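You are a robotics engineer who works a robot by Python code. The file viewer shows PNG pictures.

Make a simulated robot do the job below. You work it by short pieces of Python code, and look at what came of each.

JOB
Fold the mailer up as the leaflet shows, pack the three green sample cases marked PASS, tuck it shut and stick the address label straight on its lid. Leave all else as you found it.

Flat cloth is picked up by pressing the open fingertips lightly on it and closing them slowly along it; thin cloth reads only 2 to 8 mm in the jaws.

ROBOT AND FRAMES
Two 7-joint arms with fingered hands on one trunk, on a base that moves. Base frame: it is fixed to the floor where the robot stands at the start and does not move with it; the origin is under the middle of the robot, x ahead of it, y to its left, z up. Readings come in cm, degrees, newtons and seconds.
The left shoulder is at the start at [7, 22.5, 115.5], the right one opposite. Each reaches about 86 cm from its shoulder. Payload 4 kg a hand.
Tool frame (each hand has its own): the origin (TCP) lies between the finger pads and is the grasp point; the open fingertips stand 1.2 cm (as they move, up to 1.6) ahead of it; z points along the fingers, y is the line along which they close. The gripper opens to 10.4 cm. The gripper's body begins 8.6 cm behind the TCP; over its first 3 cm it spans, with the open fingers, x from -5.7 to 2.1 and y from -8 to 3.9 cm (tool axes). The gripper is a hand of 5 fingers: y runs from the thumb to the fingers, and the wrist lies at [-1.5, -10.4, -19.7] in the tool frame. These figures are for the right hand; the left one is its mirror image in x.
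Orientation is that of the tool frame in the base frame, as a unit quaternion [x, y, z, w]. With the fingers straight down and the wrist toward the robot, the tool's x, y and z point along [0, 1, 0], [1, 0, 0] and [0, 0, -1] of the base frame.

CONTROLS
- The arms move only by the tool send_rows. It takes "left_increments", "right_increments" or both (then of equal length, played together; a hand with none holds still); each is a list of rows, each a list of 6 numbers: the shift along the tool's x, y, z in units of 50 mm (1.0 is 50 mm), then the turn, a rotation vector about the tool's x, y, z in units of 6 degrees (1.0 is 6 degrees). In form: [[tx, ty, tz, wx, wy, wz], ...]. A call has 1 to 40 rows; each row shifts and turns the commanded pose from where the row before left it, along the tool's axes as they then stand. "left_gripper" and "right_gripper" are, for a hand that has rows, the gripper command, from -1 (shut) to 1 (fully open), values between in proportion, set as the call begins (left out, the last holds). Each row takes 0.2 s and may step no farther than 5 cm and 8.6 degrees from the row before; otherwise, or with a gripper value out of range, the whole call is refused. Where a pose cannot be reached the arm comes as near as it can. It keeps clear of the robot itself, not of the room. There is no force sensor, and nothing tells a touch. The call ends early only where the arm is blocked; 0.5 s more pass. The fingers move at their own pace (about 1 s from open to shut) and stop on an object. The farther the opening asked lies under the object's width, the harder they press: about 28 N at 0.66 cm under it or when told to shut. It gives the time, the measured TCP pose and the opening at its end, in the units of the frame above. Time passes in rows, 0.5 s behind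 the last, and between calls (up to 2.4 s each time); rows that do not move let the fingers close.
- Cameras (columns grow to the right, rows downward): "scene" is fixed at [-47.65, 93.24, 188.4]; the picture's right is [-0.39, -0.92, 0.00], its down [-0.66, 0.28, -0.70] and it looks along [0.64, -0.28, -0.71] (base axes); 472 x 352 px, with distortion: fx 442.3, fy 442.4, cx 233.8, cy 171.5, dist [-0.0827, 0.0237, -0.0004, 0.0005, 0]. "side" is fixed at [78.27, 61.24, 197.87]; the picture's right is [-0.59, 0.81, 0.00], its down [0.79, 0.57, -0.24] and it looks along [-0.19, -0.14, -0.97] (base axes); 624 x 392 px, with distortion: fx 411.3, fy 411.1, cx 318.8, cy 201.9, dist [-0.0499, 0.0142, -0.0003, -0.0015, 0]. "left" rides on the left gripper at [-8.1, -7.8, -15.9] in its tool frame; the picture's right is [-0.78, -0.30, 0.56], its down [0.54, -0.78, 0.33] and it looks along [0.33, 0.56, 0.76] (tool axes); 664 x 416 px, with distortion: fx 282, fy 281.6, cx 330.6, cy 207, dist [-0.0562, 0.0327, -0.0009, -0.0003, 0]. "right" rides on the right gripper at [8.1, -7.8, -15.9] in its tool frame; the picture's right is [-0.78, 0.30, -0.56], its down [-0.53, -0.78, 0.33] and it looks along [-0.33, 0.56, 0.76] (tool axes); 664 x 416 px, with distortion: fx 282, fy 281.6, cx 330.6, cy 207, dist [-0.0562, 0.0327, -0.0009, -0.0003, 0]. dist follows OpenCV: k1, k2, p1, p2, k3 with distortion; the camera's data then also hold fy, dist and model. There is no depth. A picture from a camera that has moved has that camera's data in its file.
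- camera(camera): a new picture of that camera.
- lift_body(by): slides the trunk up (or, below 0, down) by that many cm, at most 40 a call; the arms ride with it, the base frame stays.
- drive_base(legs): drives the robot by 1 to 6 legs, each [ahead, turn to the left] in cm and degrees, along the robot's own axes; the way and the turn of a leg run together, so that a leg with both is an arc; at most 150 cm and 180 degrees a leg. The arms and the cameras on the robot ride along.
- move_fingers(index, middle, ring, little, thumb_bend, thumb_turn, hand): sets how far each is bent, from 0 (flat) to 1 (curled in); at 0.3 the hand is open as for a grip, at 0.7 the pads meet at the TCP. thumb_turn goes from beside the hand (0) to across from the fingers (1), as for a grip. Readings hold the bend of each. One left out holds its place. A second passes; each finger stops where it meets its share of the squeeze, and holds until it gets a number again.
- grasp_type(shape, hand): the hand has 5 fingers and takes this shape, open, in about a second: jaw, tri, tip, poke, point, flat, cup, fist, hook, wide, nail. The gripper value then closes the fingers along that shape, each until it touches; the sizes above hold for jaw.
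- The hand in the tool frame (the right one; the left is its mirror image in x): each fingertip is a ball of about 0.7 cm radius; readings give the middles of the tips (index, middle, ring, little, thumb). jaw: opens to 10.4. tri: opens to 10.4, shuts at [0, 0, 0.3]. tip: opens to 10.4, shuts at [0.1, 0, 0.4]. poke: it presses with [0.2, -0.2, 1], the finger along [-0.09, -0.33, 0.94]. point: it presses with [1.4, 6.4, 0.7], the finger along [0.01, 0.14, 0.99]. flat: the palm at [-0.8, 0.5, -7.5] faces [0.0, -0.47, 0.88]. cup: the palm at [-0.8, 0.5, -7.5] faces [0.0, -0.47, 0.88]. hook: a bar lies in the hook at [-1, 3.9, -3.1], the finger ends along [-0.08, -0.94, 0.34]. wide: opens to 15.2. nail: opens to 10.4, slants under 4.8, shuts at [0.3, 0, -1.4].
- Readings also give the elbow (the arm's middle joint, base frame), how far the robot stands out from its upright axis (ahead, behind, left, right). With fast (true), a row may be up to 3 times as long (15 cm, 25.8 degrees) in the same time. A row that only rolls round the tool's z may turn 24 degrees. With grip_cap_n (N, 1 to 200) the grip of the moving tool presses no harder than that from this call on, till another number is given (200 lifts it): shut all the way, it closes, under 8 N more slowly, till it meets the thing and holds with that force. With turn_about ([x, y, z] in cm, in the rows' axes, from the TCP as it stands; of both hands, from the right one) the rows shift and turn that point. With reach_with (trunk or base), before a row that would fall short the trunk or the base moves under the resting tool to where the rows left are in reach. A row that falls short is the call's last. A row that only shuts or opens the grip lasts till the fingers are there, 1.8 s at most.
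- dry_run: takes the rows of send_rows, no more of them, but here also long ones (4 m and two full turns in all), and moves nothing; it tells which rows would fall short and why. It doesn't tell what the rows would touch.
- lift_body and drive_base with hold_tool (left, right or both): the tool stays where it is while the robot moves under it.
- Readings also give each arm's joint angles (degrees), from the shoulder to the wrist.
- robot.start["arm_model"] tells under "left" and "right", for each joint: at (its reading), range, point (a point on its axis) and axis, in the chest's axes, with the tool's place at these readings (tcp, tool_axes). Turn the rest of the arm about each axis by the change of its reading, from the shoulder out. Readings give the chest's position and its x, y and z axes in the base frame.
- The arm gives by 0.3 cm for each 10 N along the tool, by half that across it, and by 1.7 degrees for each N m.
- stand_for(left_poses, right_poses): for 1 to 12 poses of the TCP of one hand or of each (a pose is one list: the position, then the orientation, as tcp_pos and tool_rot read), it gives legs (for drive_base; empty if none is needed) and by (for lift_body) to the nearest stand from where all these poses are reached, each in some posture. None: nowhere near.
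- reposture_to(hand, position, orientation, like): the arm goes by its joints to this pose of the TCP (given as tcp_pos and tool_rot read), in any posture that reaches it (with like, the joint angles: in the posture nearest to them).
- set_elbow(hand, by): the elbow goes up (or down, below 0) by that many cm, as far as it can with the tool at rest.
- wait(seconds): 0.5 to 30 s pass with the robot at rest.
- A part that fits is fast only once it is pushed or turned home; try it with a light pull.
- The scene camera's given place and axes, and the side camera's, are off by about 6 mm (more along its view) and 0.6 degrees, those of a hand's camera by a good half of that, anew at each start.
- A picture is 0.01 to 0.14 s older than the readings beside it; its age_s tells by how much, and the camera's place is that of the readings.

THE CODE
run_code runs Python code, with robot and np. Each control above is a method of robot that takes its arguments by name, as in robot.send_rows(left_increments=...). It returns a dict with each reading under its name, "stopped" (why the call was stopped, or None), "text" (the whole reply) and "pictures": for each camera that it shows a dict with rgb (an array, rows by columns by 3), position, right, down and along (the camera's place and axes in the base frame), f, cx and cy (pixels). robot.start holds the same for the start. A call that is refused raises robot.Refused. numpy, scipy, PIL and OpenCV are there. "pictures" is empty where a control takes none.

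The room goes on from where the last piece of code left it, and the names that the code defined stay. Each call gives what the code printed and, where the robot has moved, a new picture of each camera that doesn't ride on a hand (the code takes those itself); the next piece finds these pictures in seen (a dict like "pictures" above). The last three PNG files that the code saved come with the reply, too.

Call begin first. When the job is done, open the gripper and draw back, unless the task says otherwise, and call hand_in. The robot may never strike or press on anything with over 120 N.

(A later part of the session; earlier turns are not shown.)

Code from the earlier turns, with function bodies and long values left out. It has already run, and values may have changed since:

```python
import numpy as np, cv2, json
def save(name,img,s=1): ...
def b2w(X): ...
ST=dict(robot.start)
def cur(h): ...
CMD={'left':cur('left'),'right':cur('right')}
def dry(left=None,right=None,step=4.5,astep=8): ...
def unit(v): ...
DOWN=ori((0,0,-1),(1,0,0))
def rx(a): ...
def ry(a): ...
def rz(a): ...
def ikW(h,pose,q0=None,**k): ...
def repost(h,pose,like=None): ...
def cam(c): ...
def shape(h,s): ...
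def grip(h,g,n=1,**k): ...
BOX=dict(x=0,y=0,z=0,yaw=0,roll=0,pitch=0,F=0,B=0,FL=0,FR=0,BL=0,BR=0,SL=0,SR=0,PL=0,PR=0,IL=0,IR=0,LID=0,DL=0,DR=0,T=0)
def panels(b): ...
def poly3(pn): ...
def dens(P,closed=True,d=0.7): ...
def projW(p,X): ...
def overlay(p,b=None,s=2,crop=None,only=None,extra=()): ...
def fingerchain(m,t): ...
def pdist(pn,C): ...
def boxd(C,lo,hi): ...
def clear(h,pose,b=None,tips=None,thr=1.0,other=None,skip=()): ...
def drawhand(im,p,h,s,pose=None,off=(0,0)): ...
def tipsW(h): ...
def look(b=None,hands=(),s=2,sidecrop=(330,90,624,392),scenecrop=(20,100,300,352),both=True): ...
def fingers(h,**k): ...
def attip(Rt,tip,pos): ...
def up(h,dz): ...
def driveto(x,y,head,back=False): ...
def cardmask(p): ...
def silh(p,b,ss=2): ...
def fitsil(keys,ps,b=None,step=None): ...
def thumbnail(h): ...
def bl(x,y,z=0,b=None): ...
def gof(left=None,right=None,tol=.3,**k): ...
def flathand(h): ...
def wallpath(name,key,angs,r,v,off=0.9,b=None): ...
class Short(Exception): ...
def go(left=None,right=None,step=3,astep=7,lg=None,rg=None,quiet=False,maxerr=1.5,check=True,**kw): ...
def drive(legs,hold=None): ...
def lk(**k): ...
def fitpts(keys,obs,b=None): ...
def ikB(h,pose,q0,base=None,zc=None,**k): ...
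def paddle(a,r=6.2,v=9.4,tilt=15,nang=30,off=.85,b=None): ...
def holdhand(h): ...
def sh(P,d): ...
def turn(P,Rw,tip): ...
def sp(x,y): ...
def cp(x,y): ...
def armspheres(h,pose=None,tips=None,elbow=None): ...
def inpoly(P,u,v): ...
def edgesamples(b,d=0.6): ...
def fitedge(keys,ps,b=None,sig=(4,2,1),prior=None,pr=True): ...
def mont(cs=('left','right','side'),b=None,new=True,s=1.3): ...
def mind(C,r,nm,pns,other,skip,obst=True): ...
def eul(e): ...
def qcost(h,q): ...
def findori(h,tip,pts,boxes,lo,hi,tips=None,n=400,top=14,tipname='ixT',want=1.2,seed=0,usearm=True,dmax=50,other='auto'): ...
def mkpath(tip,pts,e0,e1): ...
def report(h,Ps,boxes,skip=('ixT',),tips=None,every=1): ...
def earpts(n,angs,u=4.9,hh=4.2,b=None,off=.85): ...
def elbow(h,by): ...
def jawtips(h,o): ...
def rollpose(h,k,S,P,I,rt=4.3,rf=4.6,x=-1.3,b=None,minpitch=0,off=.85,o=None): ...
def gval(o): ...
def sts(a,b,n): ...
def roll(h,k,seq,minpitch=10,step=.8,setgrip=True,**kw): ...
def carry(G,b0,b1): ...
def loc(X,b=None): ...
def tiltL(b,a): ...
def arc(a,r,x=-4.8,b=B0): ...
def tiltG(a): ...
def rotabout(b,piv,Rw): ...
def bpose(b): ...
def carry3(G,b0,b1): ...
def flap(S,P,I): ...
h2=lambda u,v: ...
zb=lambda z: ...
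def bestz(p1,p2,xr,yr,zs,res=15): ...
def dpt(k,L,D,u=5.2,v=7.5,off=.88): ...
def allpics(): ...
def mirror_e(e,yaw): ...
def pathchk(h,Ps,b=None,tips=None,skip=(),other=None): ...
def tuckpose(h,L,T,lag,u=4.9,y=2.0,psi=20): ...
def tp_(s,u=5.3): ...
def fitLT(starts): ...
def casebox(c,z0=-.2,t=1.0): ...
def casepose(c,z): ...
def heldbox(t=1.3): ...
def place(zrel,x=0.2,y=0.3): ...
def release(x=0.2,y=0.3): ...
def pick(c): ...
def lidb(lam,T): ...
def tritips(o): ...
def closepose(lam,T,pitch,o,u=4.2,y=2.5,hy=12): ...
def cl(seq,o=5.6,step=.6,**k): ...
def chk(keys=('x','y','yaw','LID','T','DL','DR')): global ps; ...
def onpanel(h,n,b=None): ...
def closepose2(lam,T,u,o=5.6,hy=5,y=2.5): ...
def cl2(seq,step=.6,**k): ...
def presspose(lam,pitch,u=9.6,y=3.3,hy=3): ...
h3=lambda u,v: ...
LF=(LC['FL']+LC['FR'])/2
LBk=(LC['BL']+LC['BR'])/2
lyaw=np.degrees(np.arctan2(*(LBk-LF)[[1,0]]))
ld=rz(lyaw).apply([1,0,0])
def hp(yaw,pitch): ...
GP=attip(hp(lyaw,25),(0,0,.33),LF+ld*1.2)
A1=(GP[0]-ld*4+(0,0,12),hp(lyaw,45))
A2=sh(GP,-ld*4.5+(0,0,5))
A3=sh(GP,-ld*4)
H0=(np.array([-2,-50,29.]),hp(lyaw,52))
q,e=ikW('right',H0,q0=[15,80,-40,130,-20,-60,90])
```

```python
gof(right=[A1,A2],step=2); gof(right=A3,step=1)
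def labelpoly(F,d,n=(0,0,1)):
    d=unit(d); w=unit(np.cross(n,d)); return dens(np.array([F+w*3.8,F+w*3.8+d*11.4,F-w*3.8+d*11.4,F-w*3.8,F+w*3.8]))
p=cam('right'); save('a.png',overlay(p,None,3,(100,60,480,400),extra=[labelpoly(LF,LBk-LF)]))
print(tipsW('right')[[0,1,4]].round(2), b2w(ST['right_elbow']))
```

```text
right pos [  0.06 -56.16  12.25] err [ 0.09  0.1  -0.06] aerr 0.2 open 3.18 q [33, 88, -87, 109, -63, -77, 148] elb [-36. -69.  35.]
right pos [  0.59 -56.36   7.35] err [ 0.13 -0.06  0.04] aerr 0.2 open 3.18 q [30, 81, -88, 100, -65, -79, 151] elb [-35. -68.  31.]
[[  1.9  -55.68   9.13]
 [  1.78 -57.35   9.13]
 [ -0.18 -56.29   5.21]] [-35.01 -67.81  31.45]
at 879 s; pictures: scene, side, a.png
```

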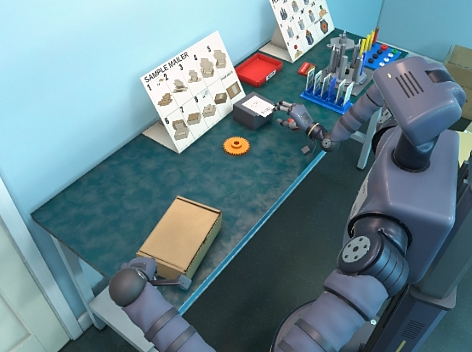

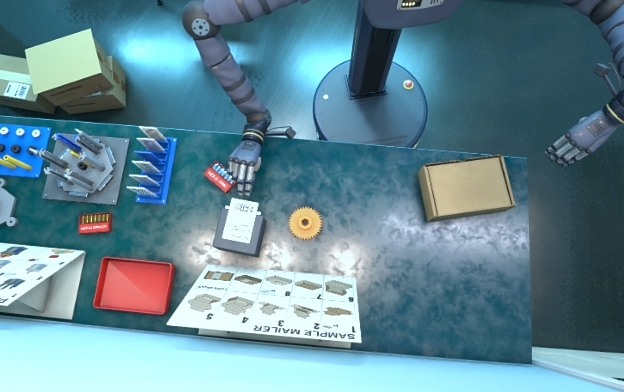

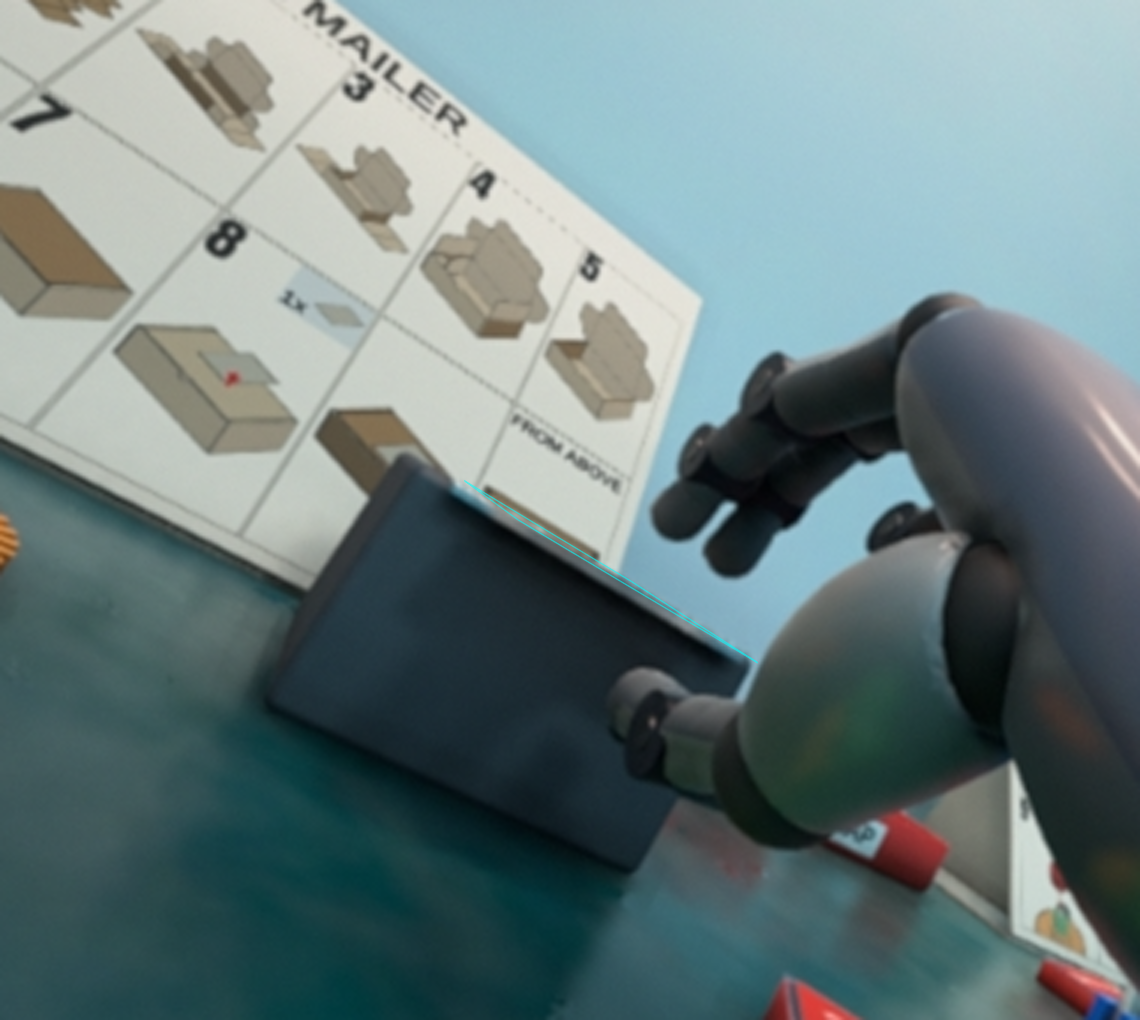

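```python
go(right=sh(GP,(0,0,-.08)),step=.8)
grip('right',gval(1.2),3); pA=cam('right')
grip('right',-1,4,grip_cap_n=7); print(ST['right_opening'],tipsW('right')[[0,1,4]].round(2))
pB=cam('right'); s_=cam('side'); c_=cam('scene')
save('a.png',np.hstack([overlay(p,None,4,(220,150,420,330)) for p in(pA,pB)]))
save('b.png',np.hstack([overlay(s_,None,8,(200,170,300,270)),overlay(c_,None,8,(210,60,310,160))]))
```

```text
right pos [  4.52 -56.64   7.27] err [0.08 0.05 0.04] aerr 0.2 open 3.18 q [33, 78, -86, 93, -64, -73, 152] elb [-34. -67.  30.]
0.0 [[  5.19 -55.79   7.64]
 [  5.08 -57.6    7.83]
 [  4.49 -56.68   6.52]]
at 884 s; pictures: scene, side, a.png, b.png
```

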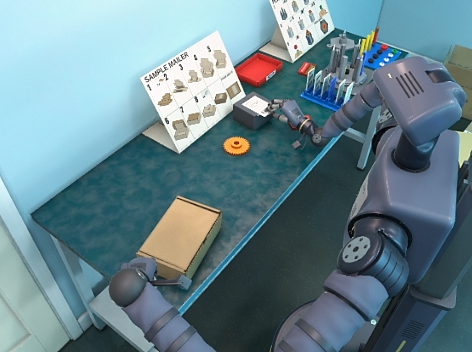

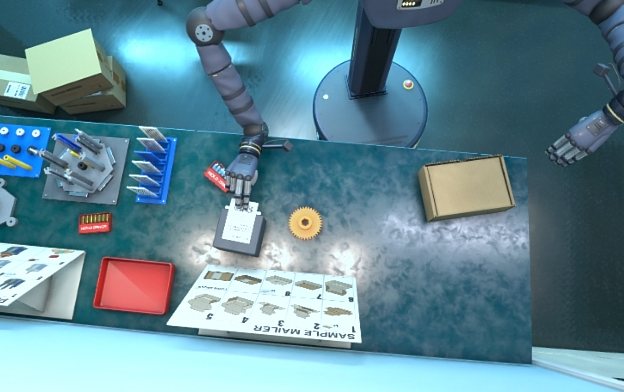

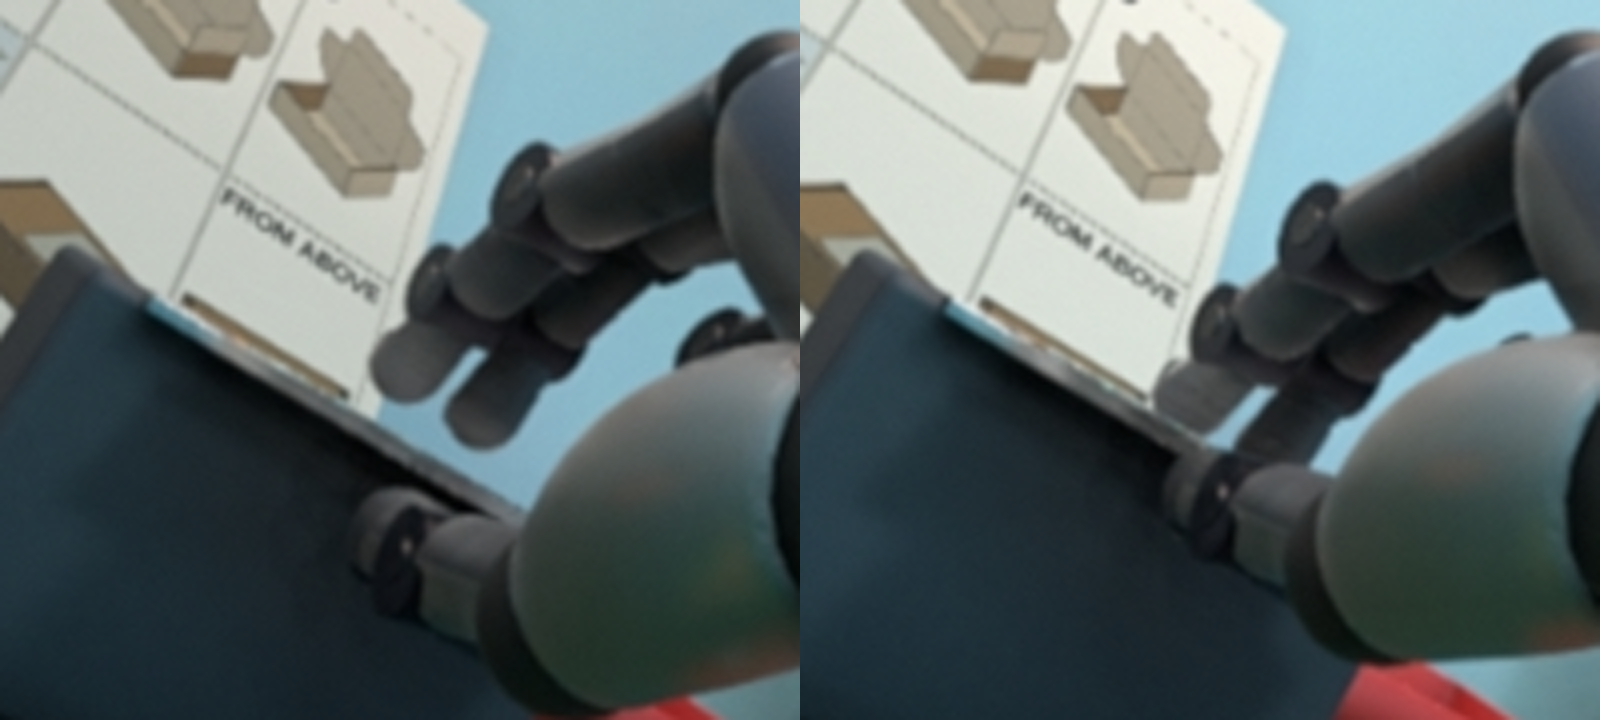

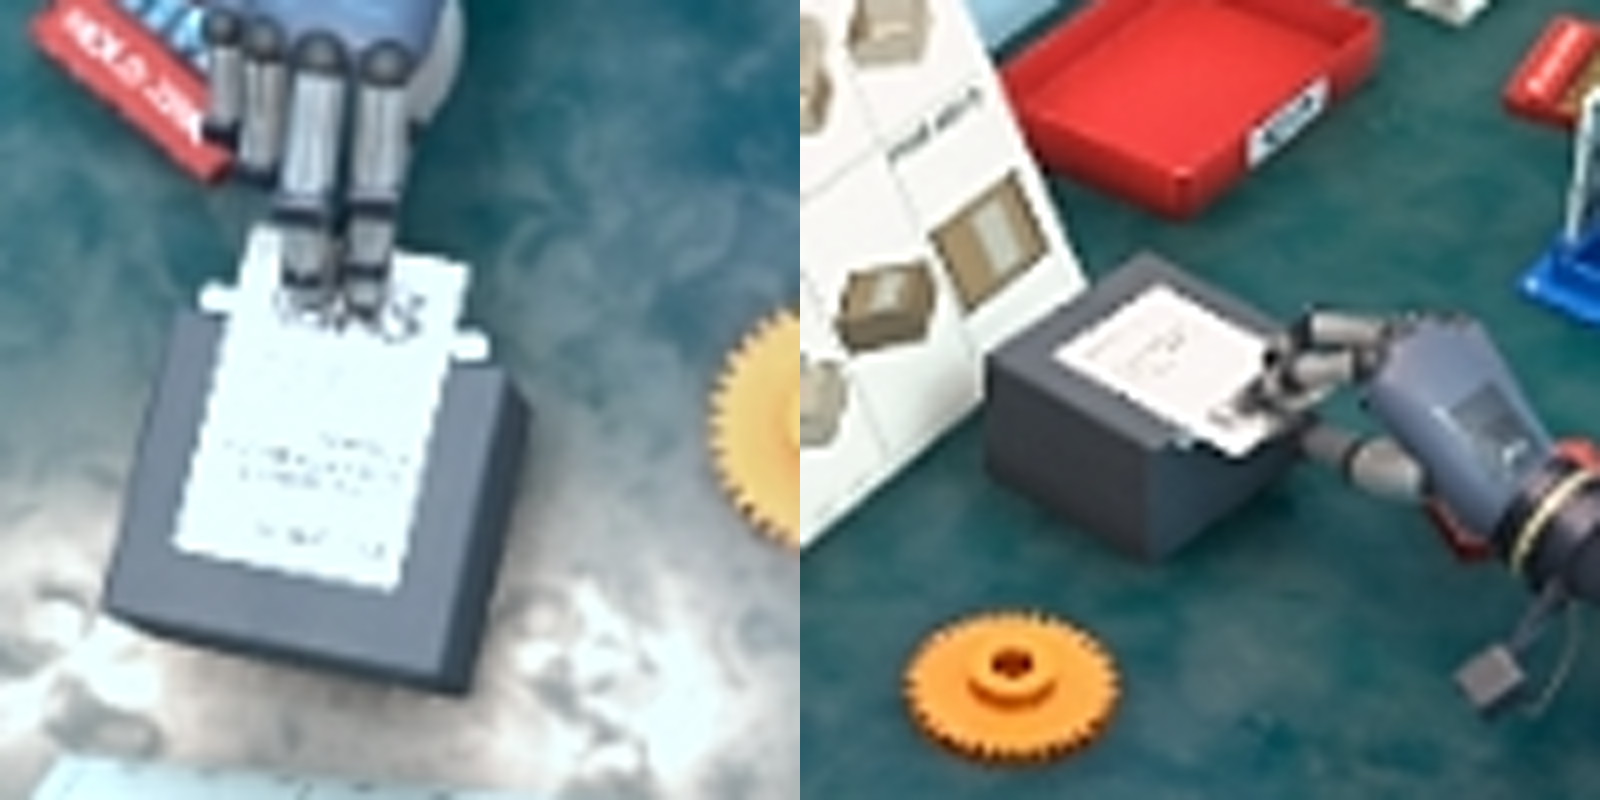

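```python
def labview(name='b.png',cs=None):
    global pR,s_,c_
    pR=cam('right'); s_=cam('side'); c_=cam('scene'); t=cur('right')[0]+cur('right')[1].apply([0,1,4]); ims=[]
    for p in(s_,c_):
        u=projW(p,t)[0].astype(int); H,W_=p['rgb'].shape[:2]; x0=int(np.clip(u[0]-45,0,W_-90)); y0=int(np.clip(u[1]-45,0,H-90)); ims.append(overlay(p,None,7,(x0,y0,x0+90,y0+90)))
    ims.append(overlay(pR,None,3,(210,120,420,330))); save(name,np.hstack(ims))
go(right=sh(CMD['right'],-ld*.2+(0,0,1.5)),step=.3); print(ST['right_opening'],tipsW('right')[[0,1,4]].round(2)); labview()
```

```text
right pos [  4.38 -56.63   8.61] err [ 0.13  0.04 -0.12] aerr 0.2 open 0.0 q [33, 80, -85, 96, -64, -73, 151] elb [-34. -67.  31.]
0.0 [[  5.07 -55.79   8.93]
 [  4.89 -57.52   8.98]
 [  4.35 -56.63   7.9 ]]
at 886 s; pictures: scene, side, b.png
```

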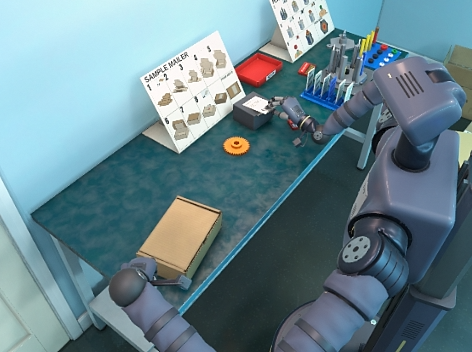

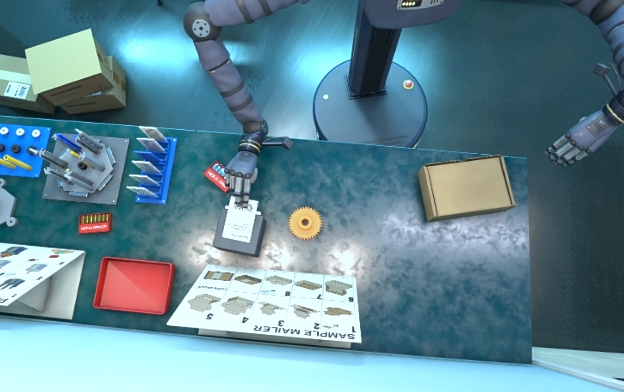

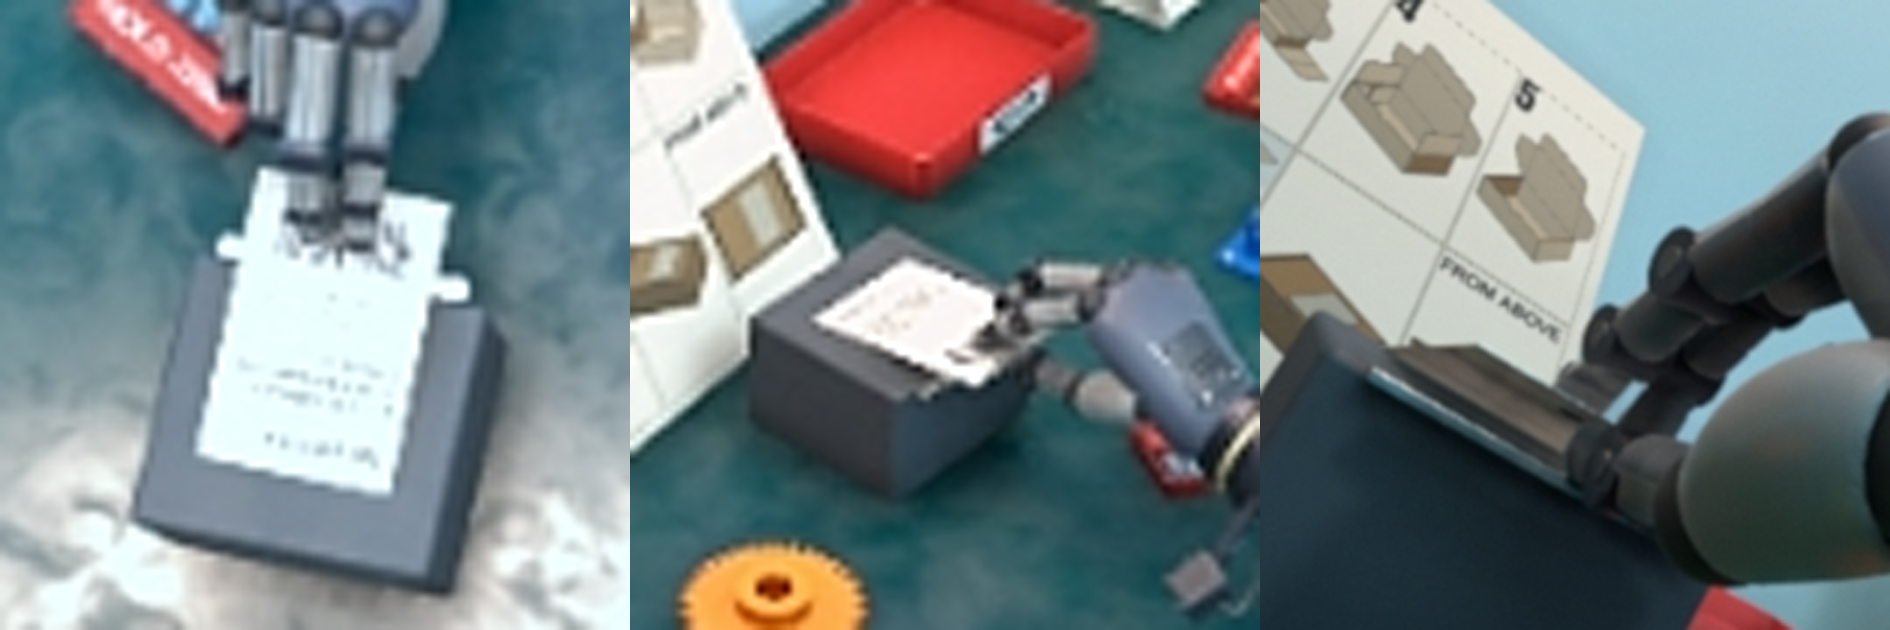

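```python
go(right=sh(CMD['right'],ld*.6+(0,0,3)),step=.4); print(ST['right_opening'],tipsW('right')[[0,1,4]].round(2)); labview()
```

```text
right pos [  4.84 -56.67  11.7 ] err [-0.    0.06 -0.03] aerr 0.5 open 0.0 q [35, 83, -83, 100, -62, -70, 149] elb [-35. -68.  33.]
0.0 [[  5.54 -55.83  12.02]
 [  5.35 -57.56  12.07]
 [  4.81 -56.68  10.99]]
at 887 s; pictures: scene, side, b.png
```

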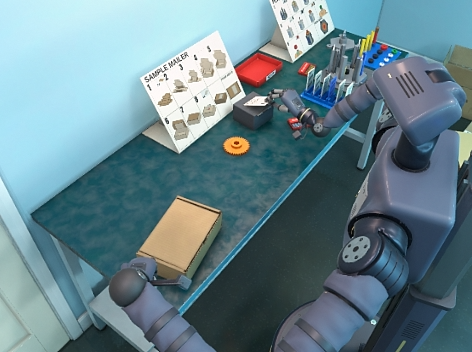

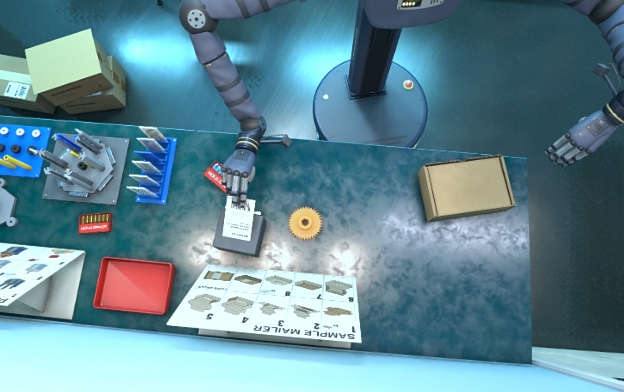

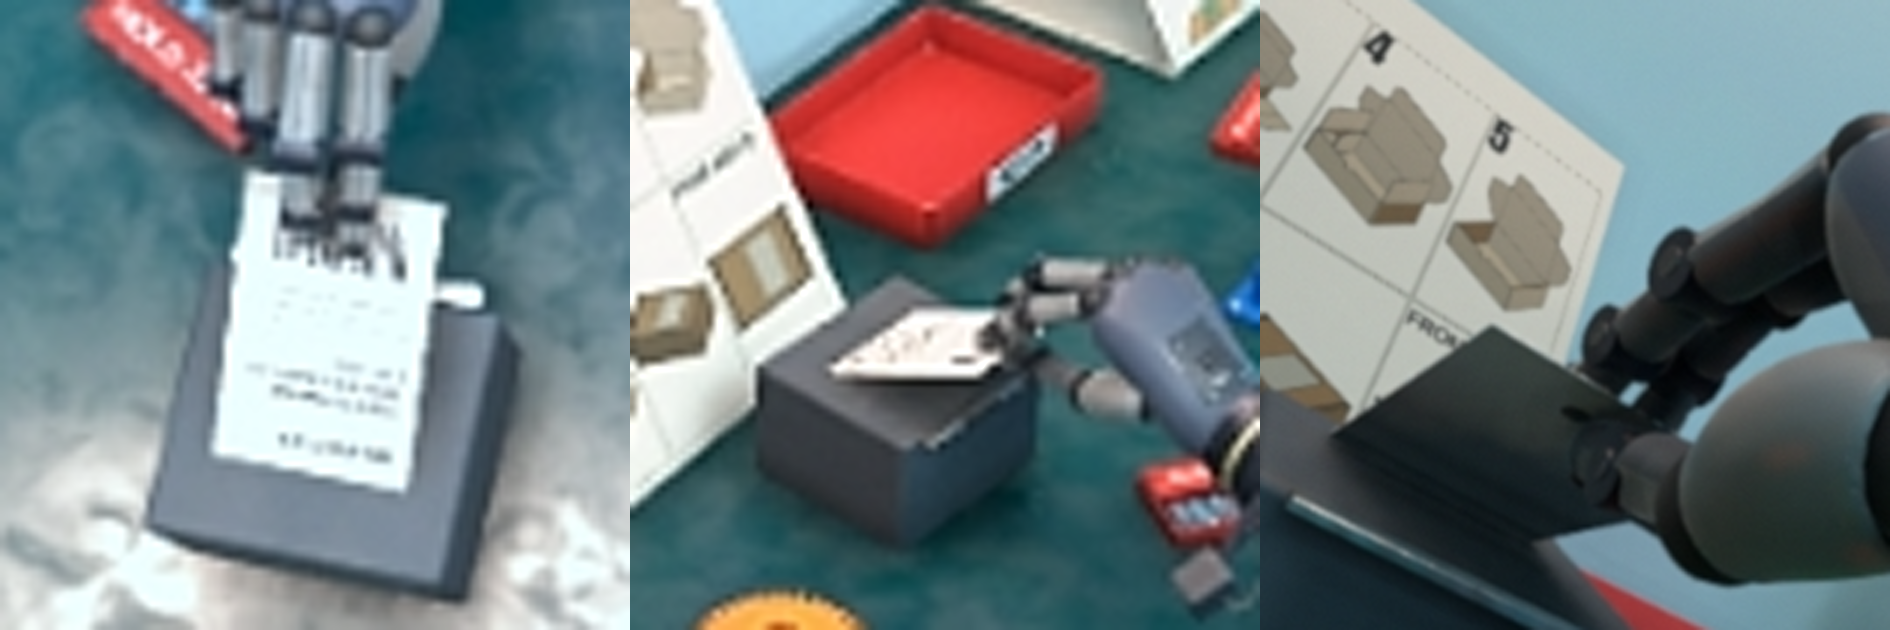

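```python
go(right=sh(CMD['right'],ld*.3+(0,0,1.5)),step=.4,quiet=True); go(right=sh(CMD['right'],(0,0,3)),step=.6); print(ST['right_opening'],tipsW('right')[[0,1,4]].round(2)); labview()
```

```text
right pos [  5.22 -56.68  16.07] err [ 0.08  0.08 -0.16] aerr 0.2 open 0.0 q [37, 88, -80, 106, -59, -66, 145] elb [-37. -69.  36.]
0.0 [[  5.84 -55.93  16.36]
 [  5.68 -57.62  16.37]
 [  5.18 -56.77  15.35]]
at 890 s; pictures: scene, side, b.png
```

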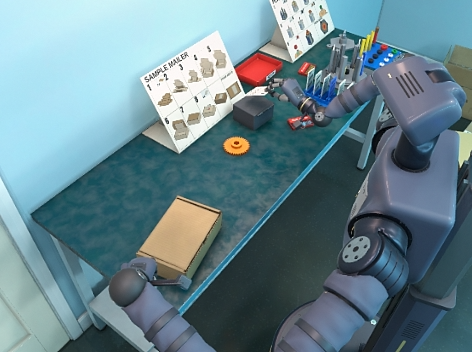

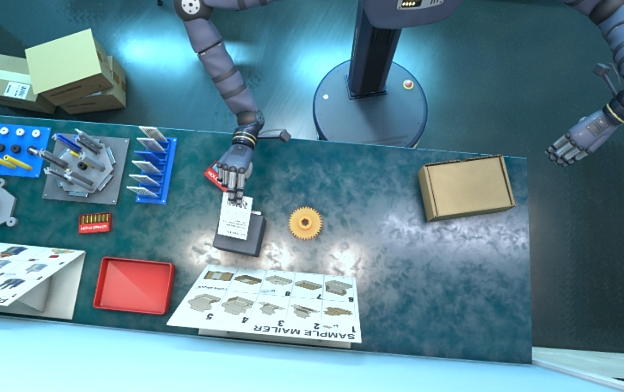

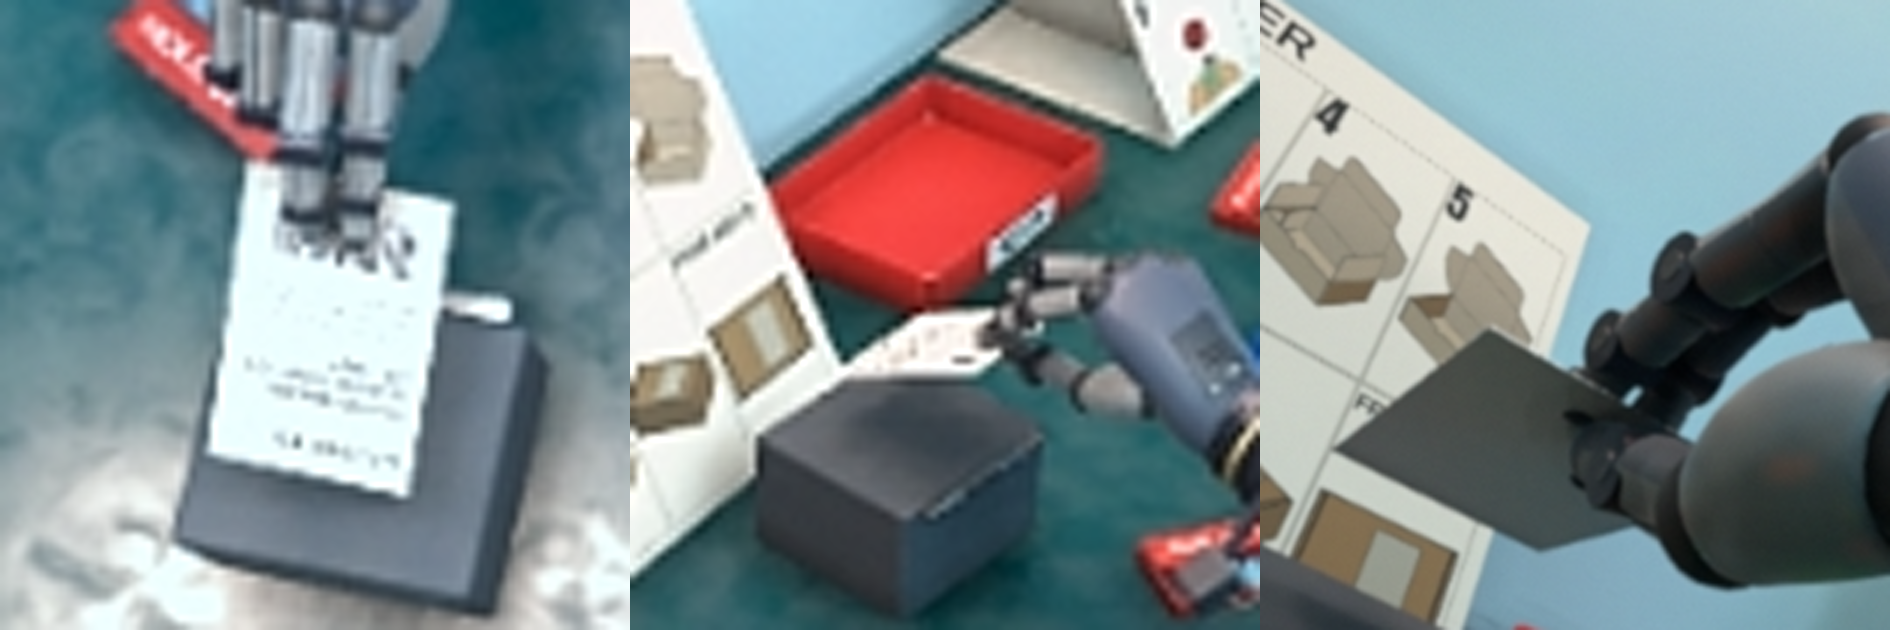

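```python
Hh=attip(hp(BOX['yaw'],25),(0,0,.33),bl(-4.3,-2.1,17.5))
pr=[sh(CMD['right'],(-4,0,3)),(np.array([-4,-28,19.]),hp(3,25)),Hh]
print(pathchk('right',pr)); 
go(right=pr,step=2,astep=4)
LV=(bl(3,14,16),rz(BOX['yaw']-75)*DOWN); print(pathchk('left',[LV],other=armspheres('right')))
gof(left=LV)
ps=allpics(); BOX.update(fitedge(['x','y','yaw','B','LID'],ps,sig=(1.5,1))); mont(['left','right','side','scene'],new=False)
```

```text
right min (8.68, 'F', 'th') at 44 of 45
8.68
right pos [-10.59   2.52  17.61] err [-0.05 -0.02 -0.03] aerr 0.3 open 0.0 q [44, 7, -88, 104, -58, -94, 82] elb [-24. -34.  14.]
left min (7.56, 'SL', 'ixT') at 6 of 9
7.56
left pos [-6.75 19.52 16.17] err [-0.17 -0.38  0.17] aerr 0.1 open 7.42 q [60, 37, -38, 75, 87, -89, -52] elb [-39.  31.  25.]
{'x': -6.28, 'y': 5.64, 'yaw': 12.85, 'B': 91.31, 'LID': 89.93}
at 899 s; pictures: scene, side, m.png
```

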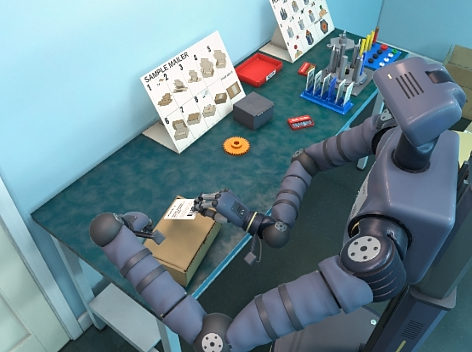

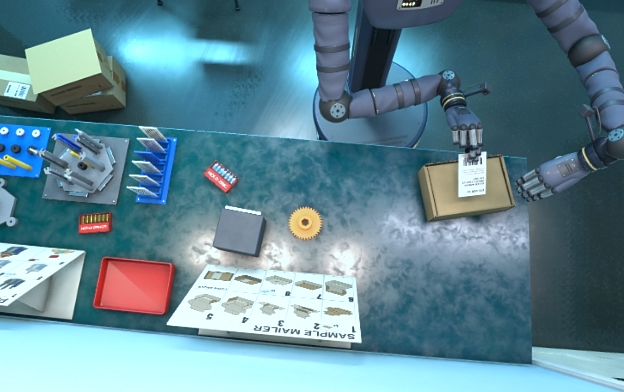

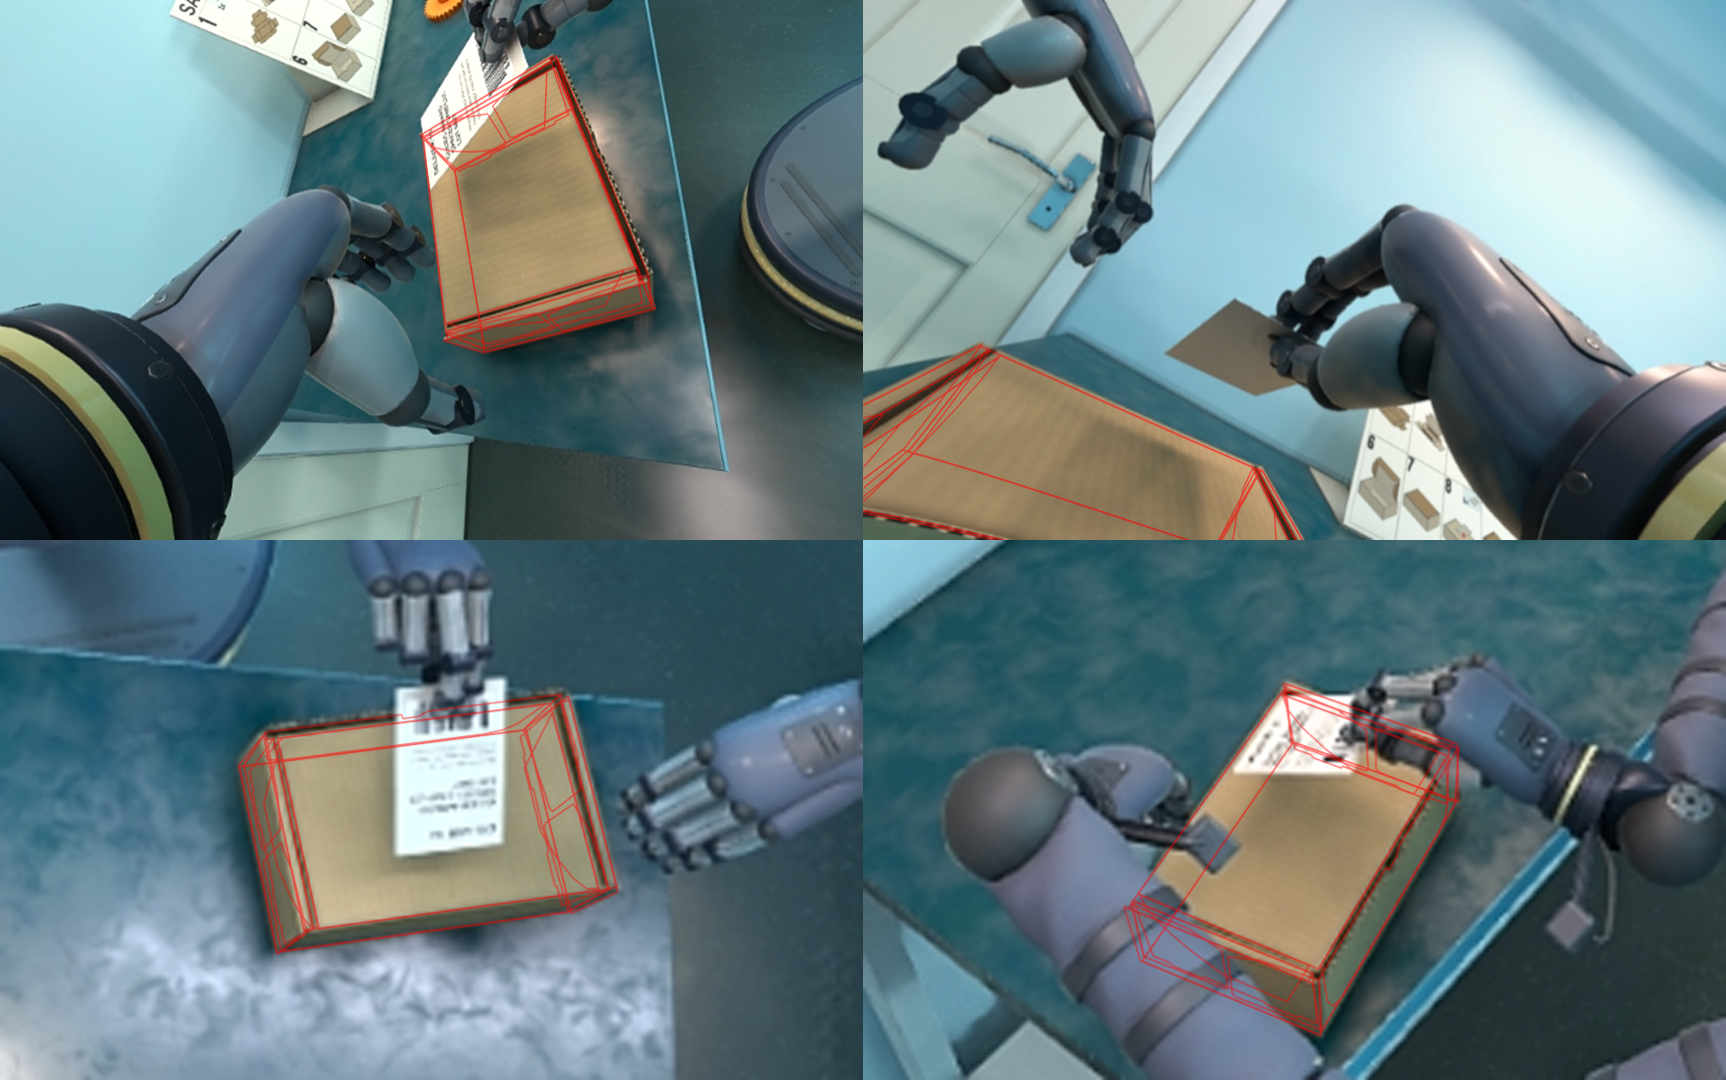

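```python
from scipy.optimize import least_squares, minimize
LCOR={'FL':(0,3.8,0),'FR':(0,-3.8,0),'BL':(11.4,3.8,0),'BR':(11.4,-3.8,0)}
def labpts(x,P): return x[:3]+(rz(x[3])*ry(x[4])*rx(x[5])).apply(P)
def labout(x): return dens(labpts(x,np.array([LCOR[k] for k in('FL','BL','BR','FR','FL')],float)))
def labedge(x0,ps,sig=(2,1),free=(0,1,2,3,4,5)):
    x0=np.array(x0,float); t=np.linspace(.05,.95,25)[:,None]; C=[np.array(LCOR[k],float) for k in('FL','BL','BR','FR')]
    P=np.vstack([C[i]+(C[(i+1)%4]-C[i])*t for i in range(4)]); D=np.vstack([np.tile(unit(C[(i+1)%4]-C[i]),(25,1)) for i in range(4)])
    Cs=np.vstack([armspheres(h)[0] for h in('left','right')]); rs=np.r_[armspheres('left')[1],armspheres('right')[1]]+.2
    for s in sig:
        data=[]; X=labpts(x0,P)
        for p in ps:
            o=b2w(p['position']); Ln=np.linalg.norm(X-o,axis=1); Dn=(X-o)/Ln[:,None]; far=np.linalg.norm(Cs-o,axis=1)>rs+2.5
            tt=Dn@(Cs[far]-o).T; d2=((Cs[far]-o)**2).sum(1)[None]-tt**2; v=~((d2<rs[far]**2)&(tt>0)&(tt<Ln[:,None]+1)).any(1)
            uv=projW(p,X); H,W_=p['rgb'].shape[:2]; v&=np.isfinite(uv).all(1)&(uv>3).all(1)&(uv[:,0]<W_-4)&(uv[:,1]<H-4)
            if not v.any(): continue
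            t2=projW(p,labpts(x0,P[v]+D[v]*.1))-uv[v]; nn=np.stack([-t2[:,1],t2[:,0]],1)/np.linalg.norm(t2,axis=1)[:,None]
            sc=s*(1 if W_==664 else .7); im=cv2.GaussianBlur(p['rgb'].astype(np.float32),(0,0),sc); data.append((p,v,nn,cv2.Sobel(im,cv2.CV_32F,1,0)/8*sc,cv2.Sobel(im,cv2.CV_32F,0,1)/8*sc,1 if W_==664 else .5))
        st=np.array([.15,.15,.15,1,1,1])*s; fr=list(free)
        def f(z):
            x=x0.copy(); x[fr]+=z*st[fr]; X=labpts(x,P); e=0
            for p,v,nn,gx,gy,w in data:
                uv=projW(p,X[v]).astype(np.float32); m=lambda g:cv2.remap(g,uv[:,:1],uv[:,1:],cv2.INTER_LINEAR)[:,0]
                e-=w*np.sqrt(np.linalg.norm(m(gx)*nn[:,:1]+m(gy)*nn[:,1:],axis=1)+2).sum()
            return e+.1*(z**2).sum()
        r=minimize(f,np.zeros(len(fr)),method='Nelder-Mead',options=dict(initial_simplex=np.vstack([np.zeros(len(fr)),np.eye(len(fr))]),xatol=.02,fatol=.02,maxfev=900)); x0[fr]+=r.x*st[fr]
    return x0
def labshow(x,ps,extra=()):
    ims=[]
    for p in ps:
        u=projW(p,labpts(x,[5.7,0,0]))[0].astype(int); H,W_=p['rgb'].shape[:2]; r=110 if W_==664 else 44; x0=int(np.clip(u[0]-r,0,W_-2*r)); y0=int(np.clip(u[1]-r,0,H-2*r))
        ims.append(cv2.resize(overlay(p,None,330/r,(x0,y0,x0+2*r,y0+2*r),extra=[labout(x)]+list(extra)),(660,660)))
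    save('l.png',np.vstack([np.hstack(ims[:2]),np.hstack(ims[2:4])]) if len(ims)>2 else np.hstack(ims))
    print('corners local',{k:loc(labpts(x,v)).round(2).tolist() for k,v in LCOR.items()},'yaw rel %.2f pitch %.1f roll %.1f'%(x[3]-BOX['yaw'],x[4],x[5]))
s13=lambda u,v:((u+.5)/1.3-.5,(v+.5)/1.3-.5)
obs=[(ps[0],'BL',s13(430,190)),(ps[0],'BR',s13(421,122)),(ps[0],'FL',s13(528,70)),(ps[1],'FL',s13(372,299)),(ps[1],'BL',s13(303,353)),(ps[1],'BR',s13(392,395))]
x0=np.r_[bl(-5.4,-2.1,18),BOX['yaw'],25,0]
r=least_squares(lambda x:np.concatenate([projW(p,labpts(x,LCOR[k]))[0]-uv for p,k,uv in obs]),x0); print(r.x.round(2),r.fun.round(1))
LX=labedge(r.x,ps,sig=(1.5,1)); print(LX.round(2)); labshow(LX,ps)
```

```text
[-11.84   2.74  18.23  10.52  27.78  -2.44] [-1.7  1.  -1.3 -1.7  0.3 -1.5 -0.7  0.1 -2.   0.2  0.4  1.6]
[-11.85   2.73  18.33  10.38  28.36  -3.03]
corners local {'FL': [-6.01, 2.2, 18.15], 'FR': [-6.14, -5.39, 18.5], 'BL': [4.02, 1.76, 12.73], 'BR': [3.88, -5.83, 13.09]} yaw rel -2.47 pitch 28.4 roll -3.0
at 899 s; pictures: l.png
```

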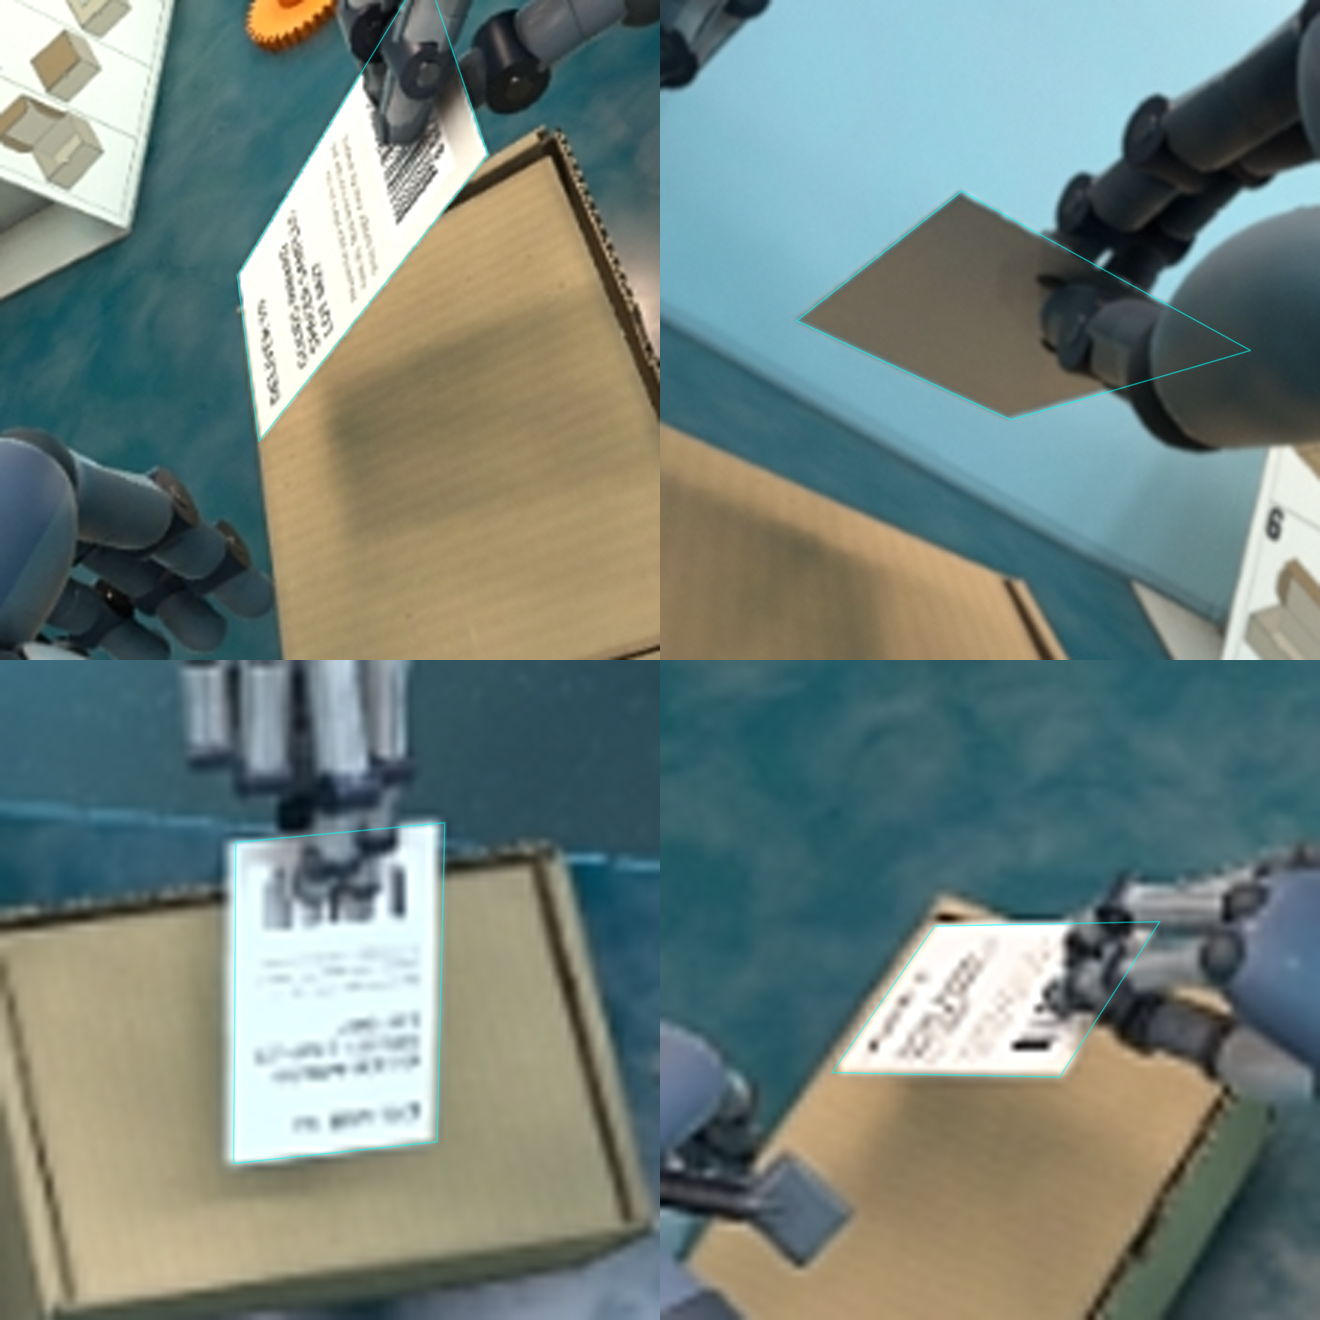

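```python
ex=rz(BOX['yaw']).apply([1,0,0]); inw=rz(BOX['yaw']).apply([0,1,0])
def labR(x): return rz(x[3])*ry(x[4])*rx(x[5])
def labtarget(pitch,zr,xr=5.85,y=-2.1):
    R_=rz(BOX['yaw'])*ry(pitch); return np.r_[bl(xr,y,zr)-R_.apply([11.4,0,0]),BOX['yaw'],pitch,0]
def movelab(x0,x1,G):
    Rw=labR(x1)*labR(x0).inv(); return (x1[:3]+Rw.apply(G[0]-x0[:3]),Rw*G[1])
shape('left','tri'); grip('left',gval(4),3)
X1=labtarget(LX[4],8.1); G1=movelab(LX,X1,CMD['right']); print(loc(G1[0]),clear('right',G1,BOX,thr=3))
go(right=[sh(G1,(0,0,3)),G1],left=(bl(5,11,13),rz(BOX['yaw']-85)*DOWN),step=.8,astep=3)
ps=allpics(); BOX.update(fitedge(['x','y','yaw'],ps,sig=(1,)))
LX=labedge(X1,ps,sig=(2,1.5,1)); labshow(LX,ps,extra=[dens(poly3(panels(BOX)['LID']))])
```

```text
[-2.94 -2.52 12.81] {}
left pos [-4.08 17.31 13.2 ] err [-0.22 -0.17  0.2 ] aerr 0.1 open 3.99 q [62, 30, -41, 63, 86, -91, -64] elb [-36.  28.  26.]
right pos [-8.66  2.52 12.85] err [-0.07 -0.01  0.04] aerr 0.4 open 0.0 q [42, 8, -89, 97, -60, -89, 93] elb [-25. -35.  13.]
{'x': -6.28, 'y': 5.56, 'yaw': 12.65}
corners local {'FL': [-4.22, 1.52, 13.52], 'FR': [-4.03, -6.08, 13.45], 'BL': [5.77, 1.82, 8.04], 'BR': [5.96, -5.77, 7.96]} yaw rel 1.75 pitch 28.8 roll 0.6
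at 904 s; pictures: scene, side, l.png
```

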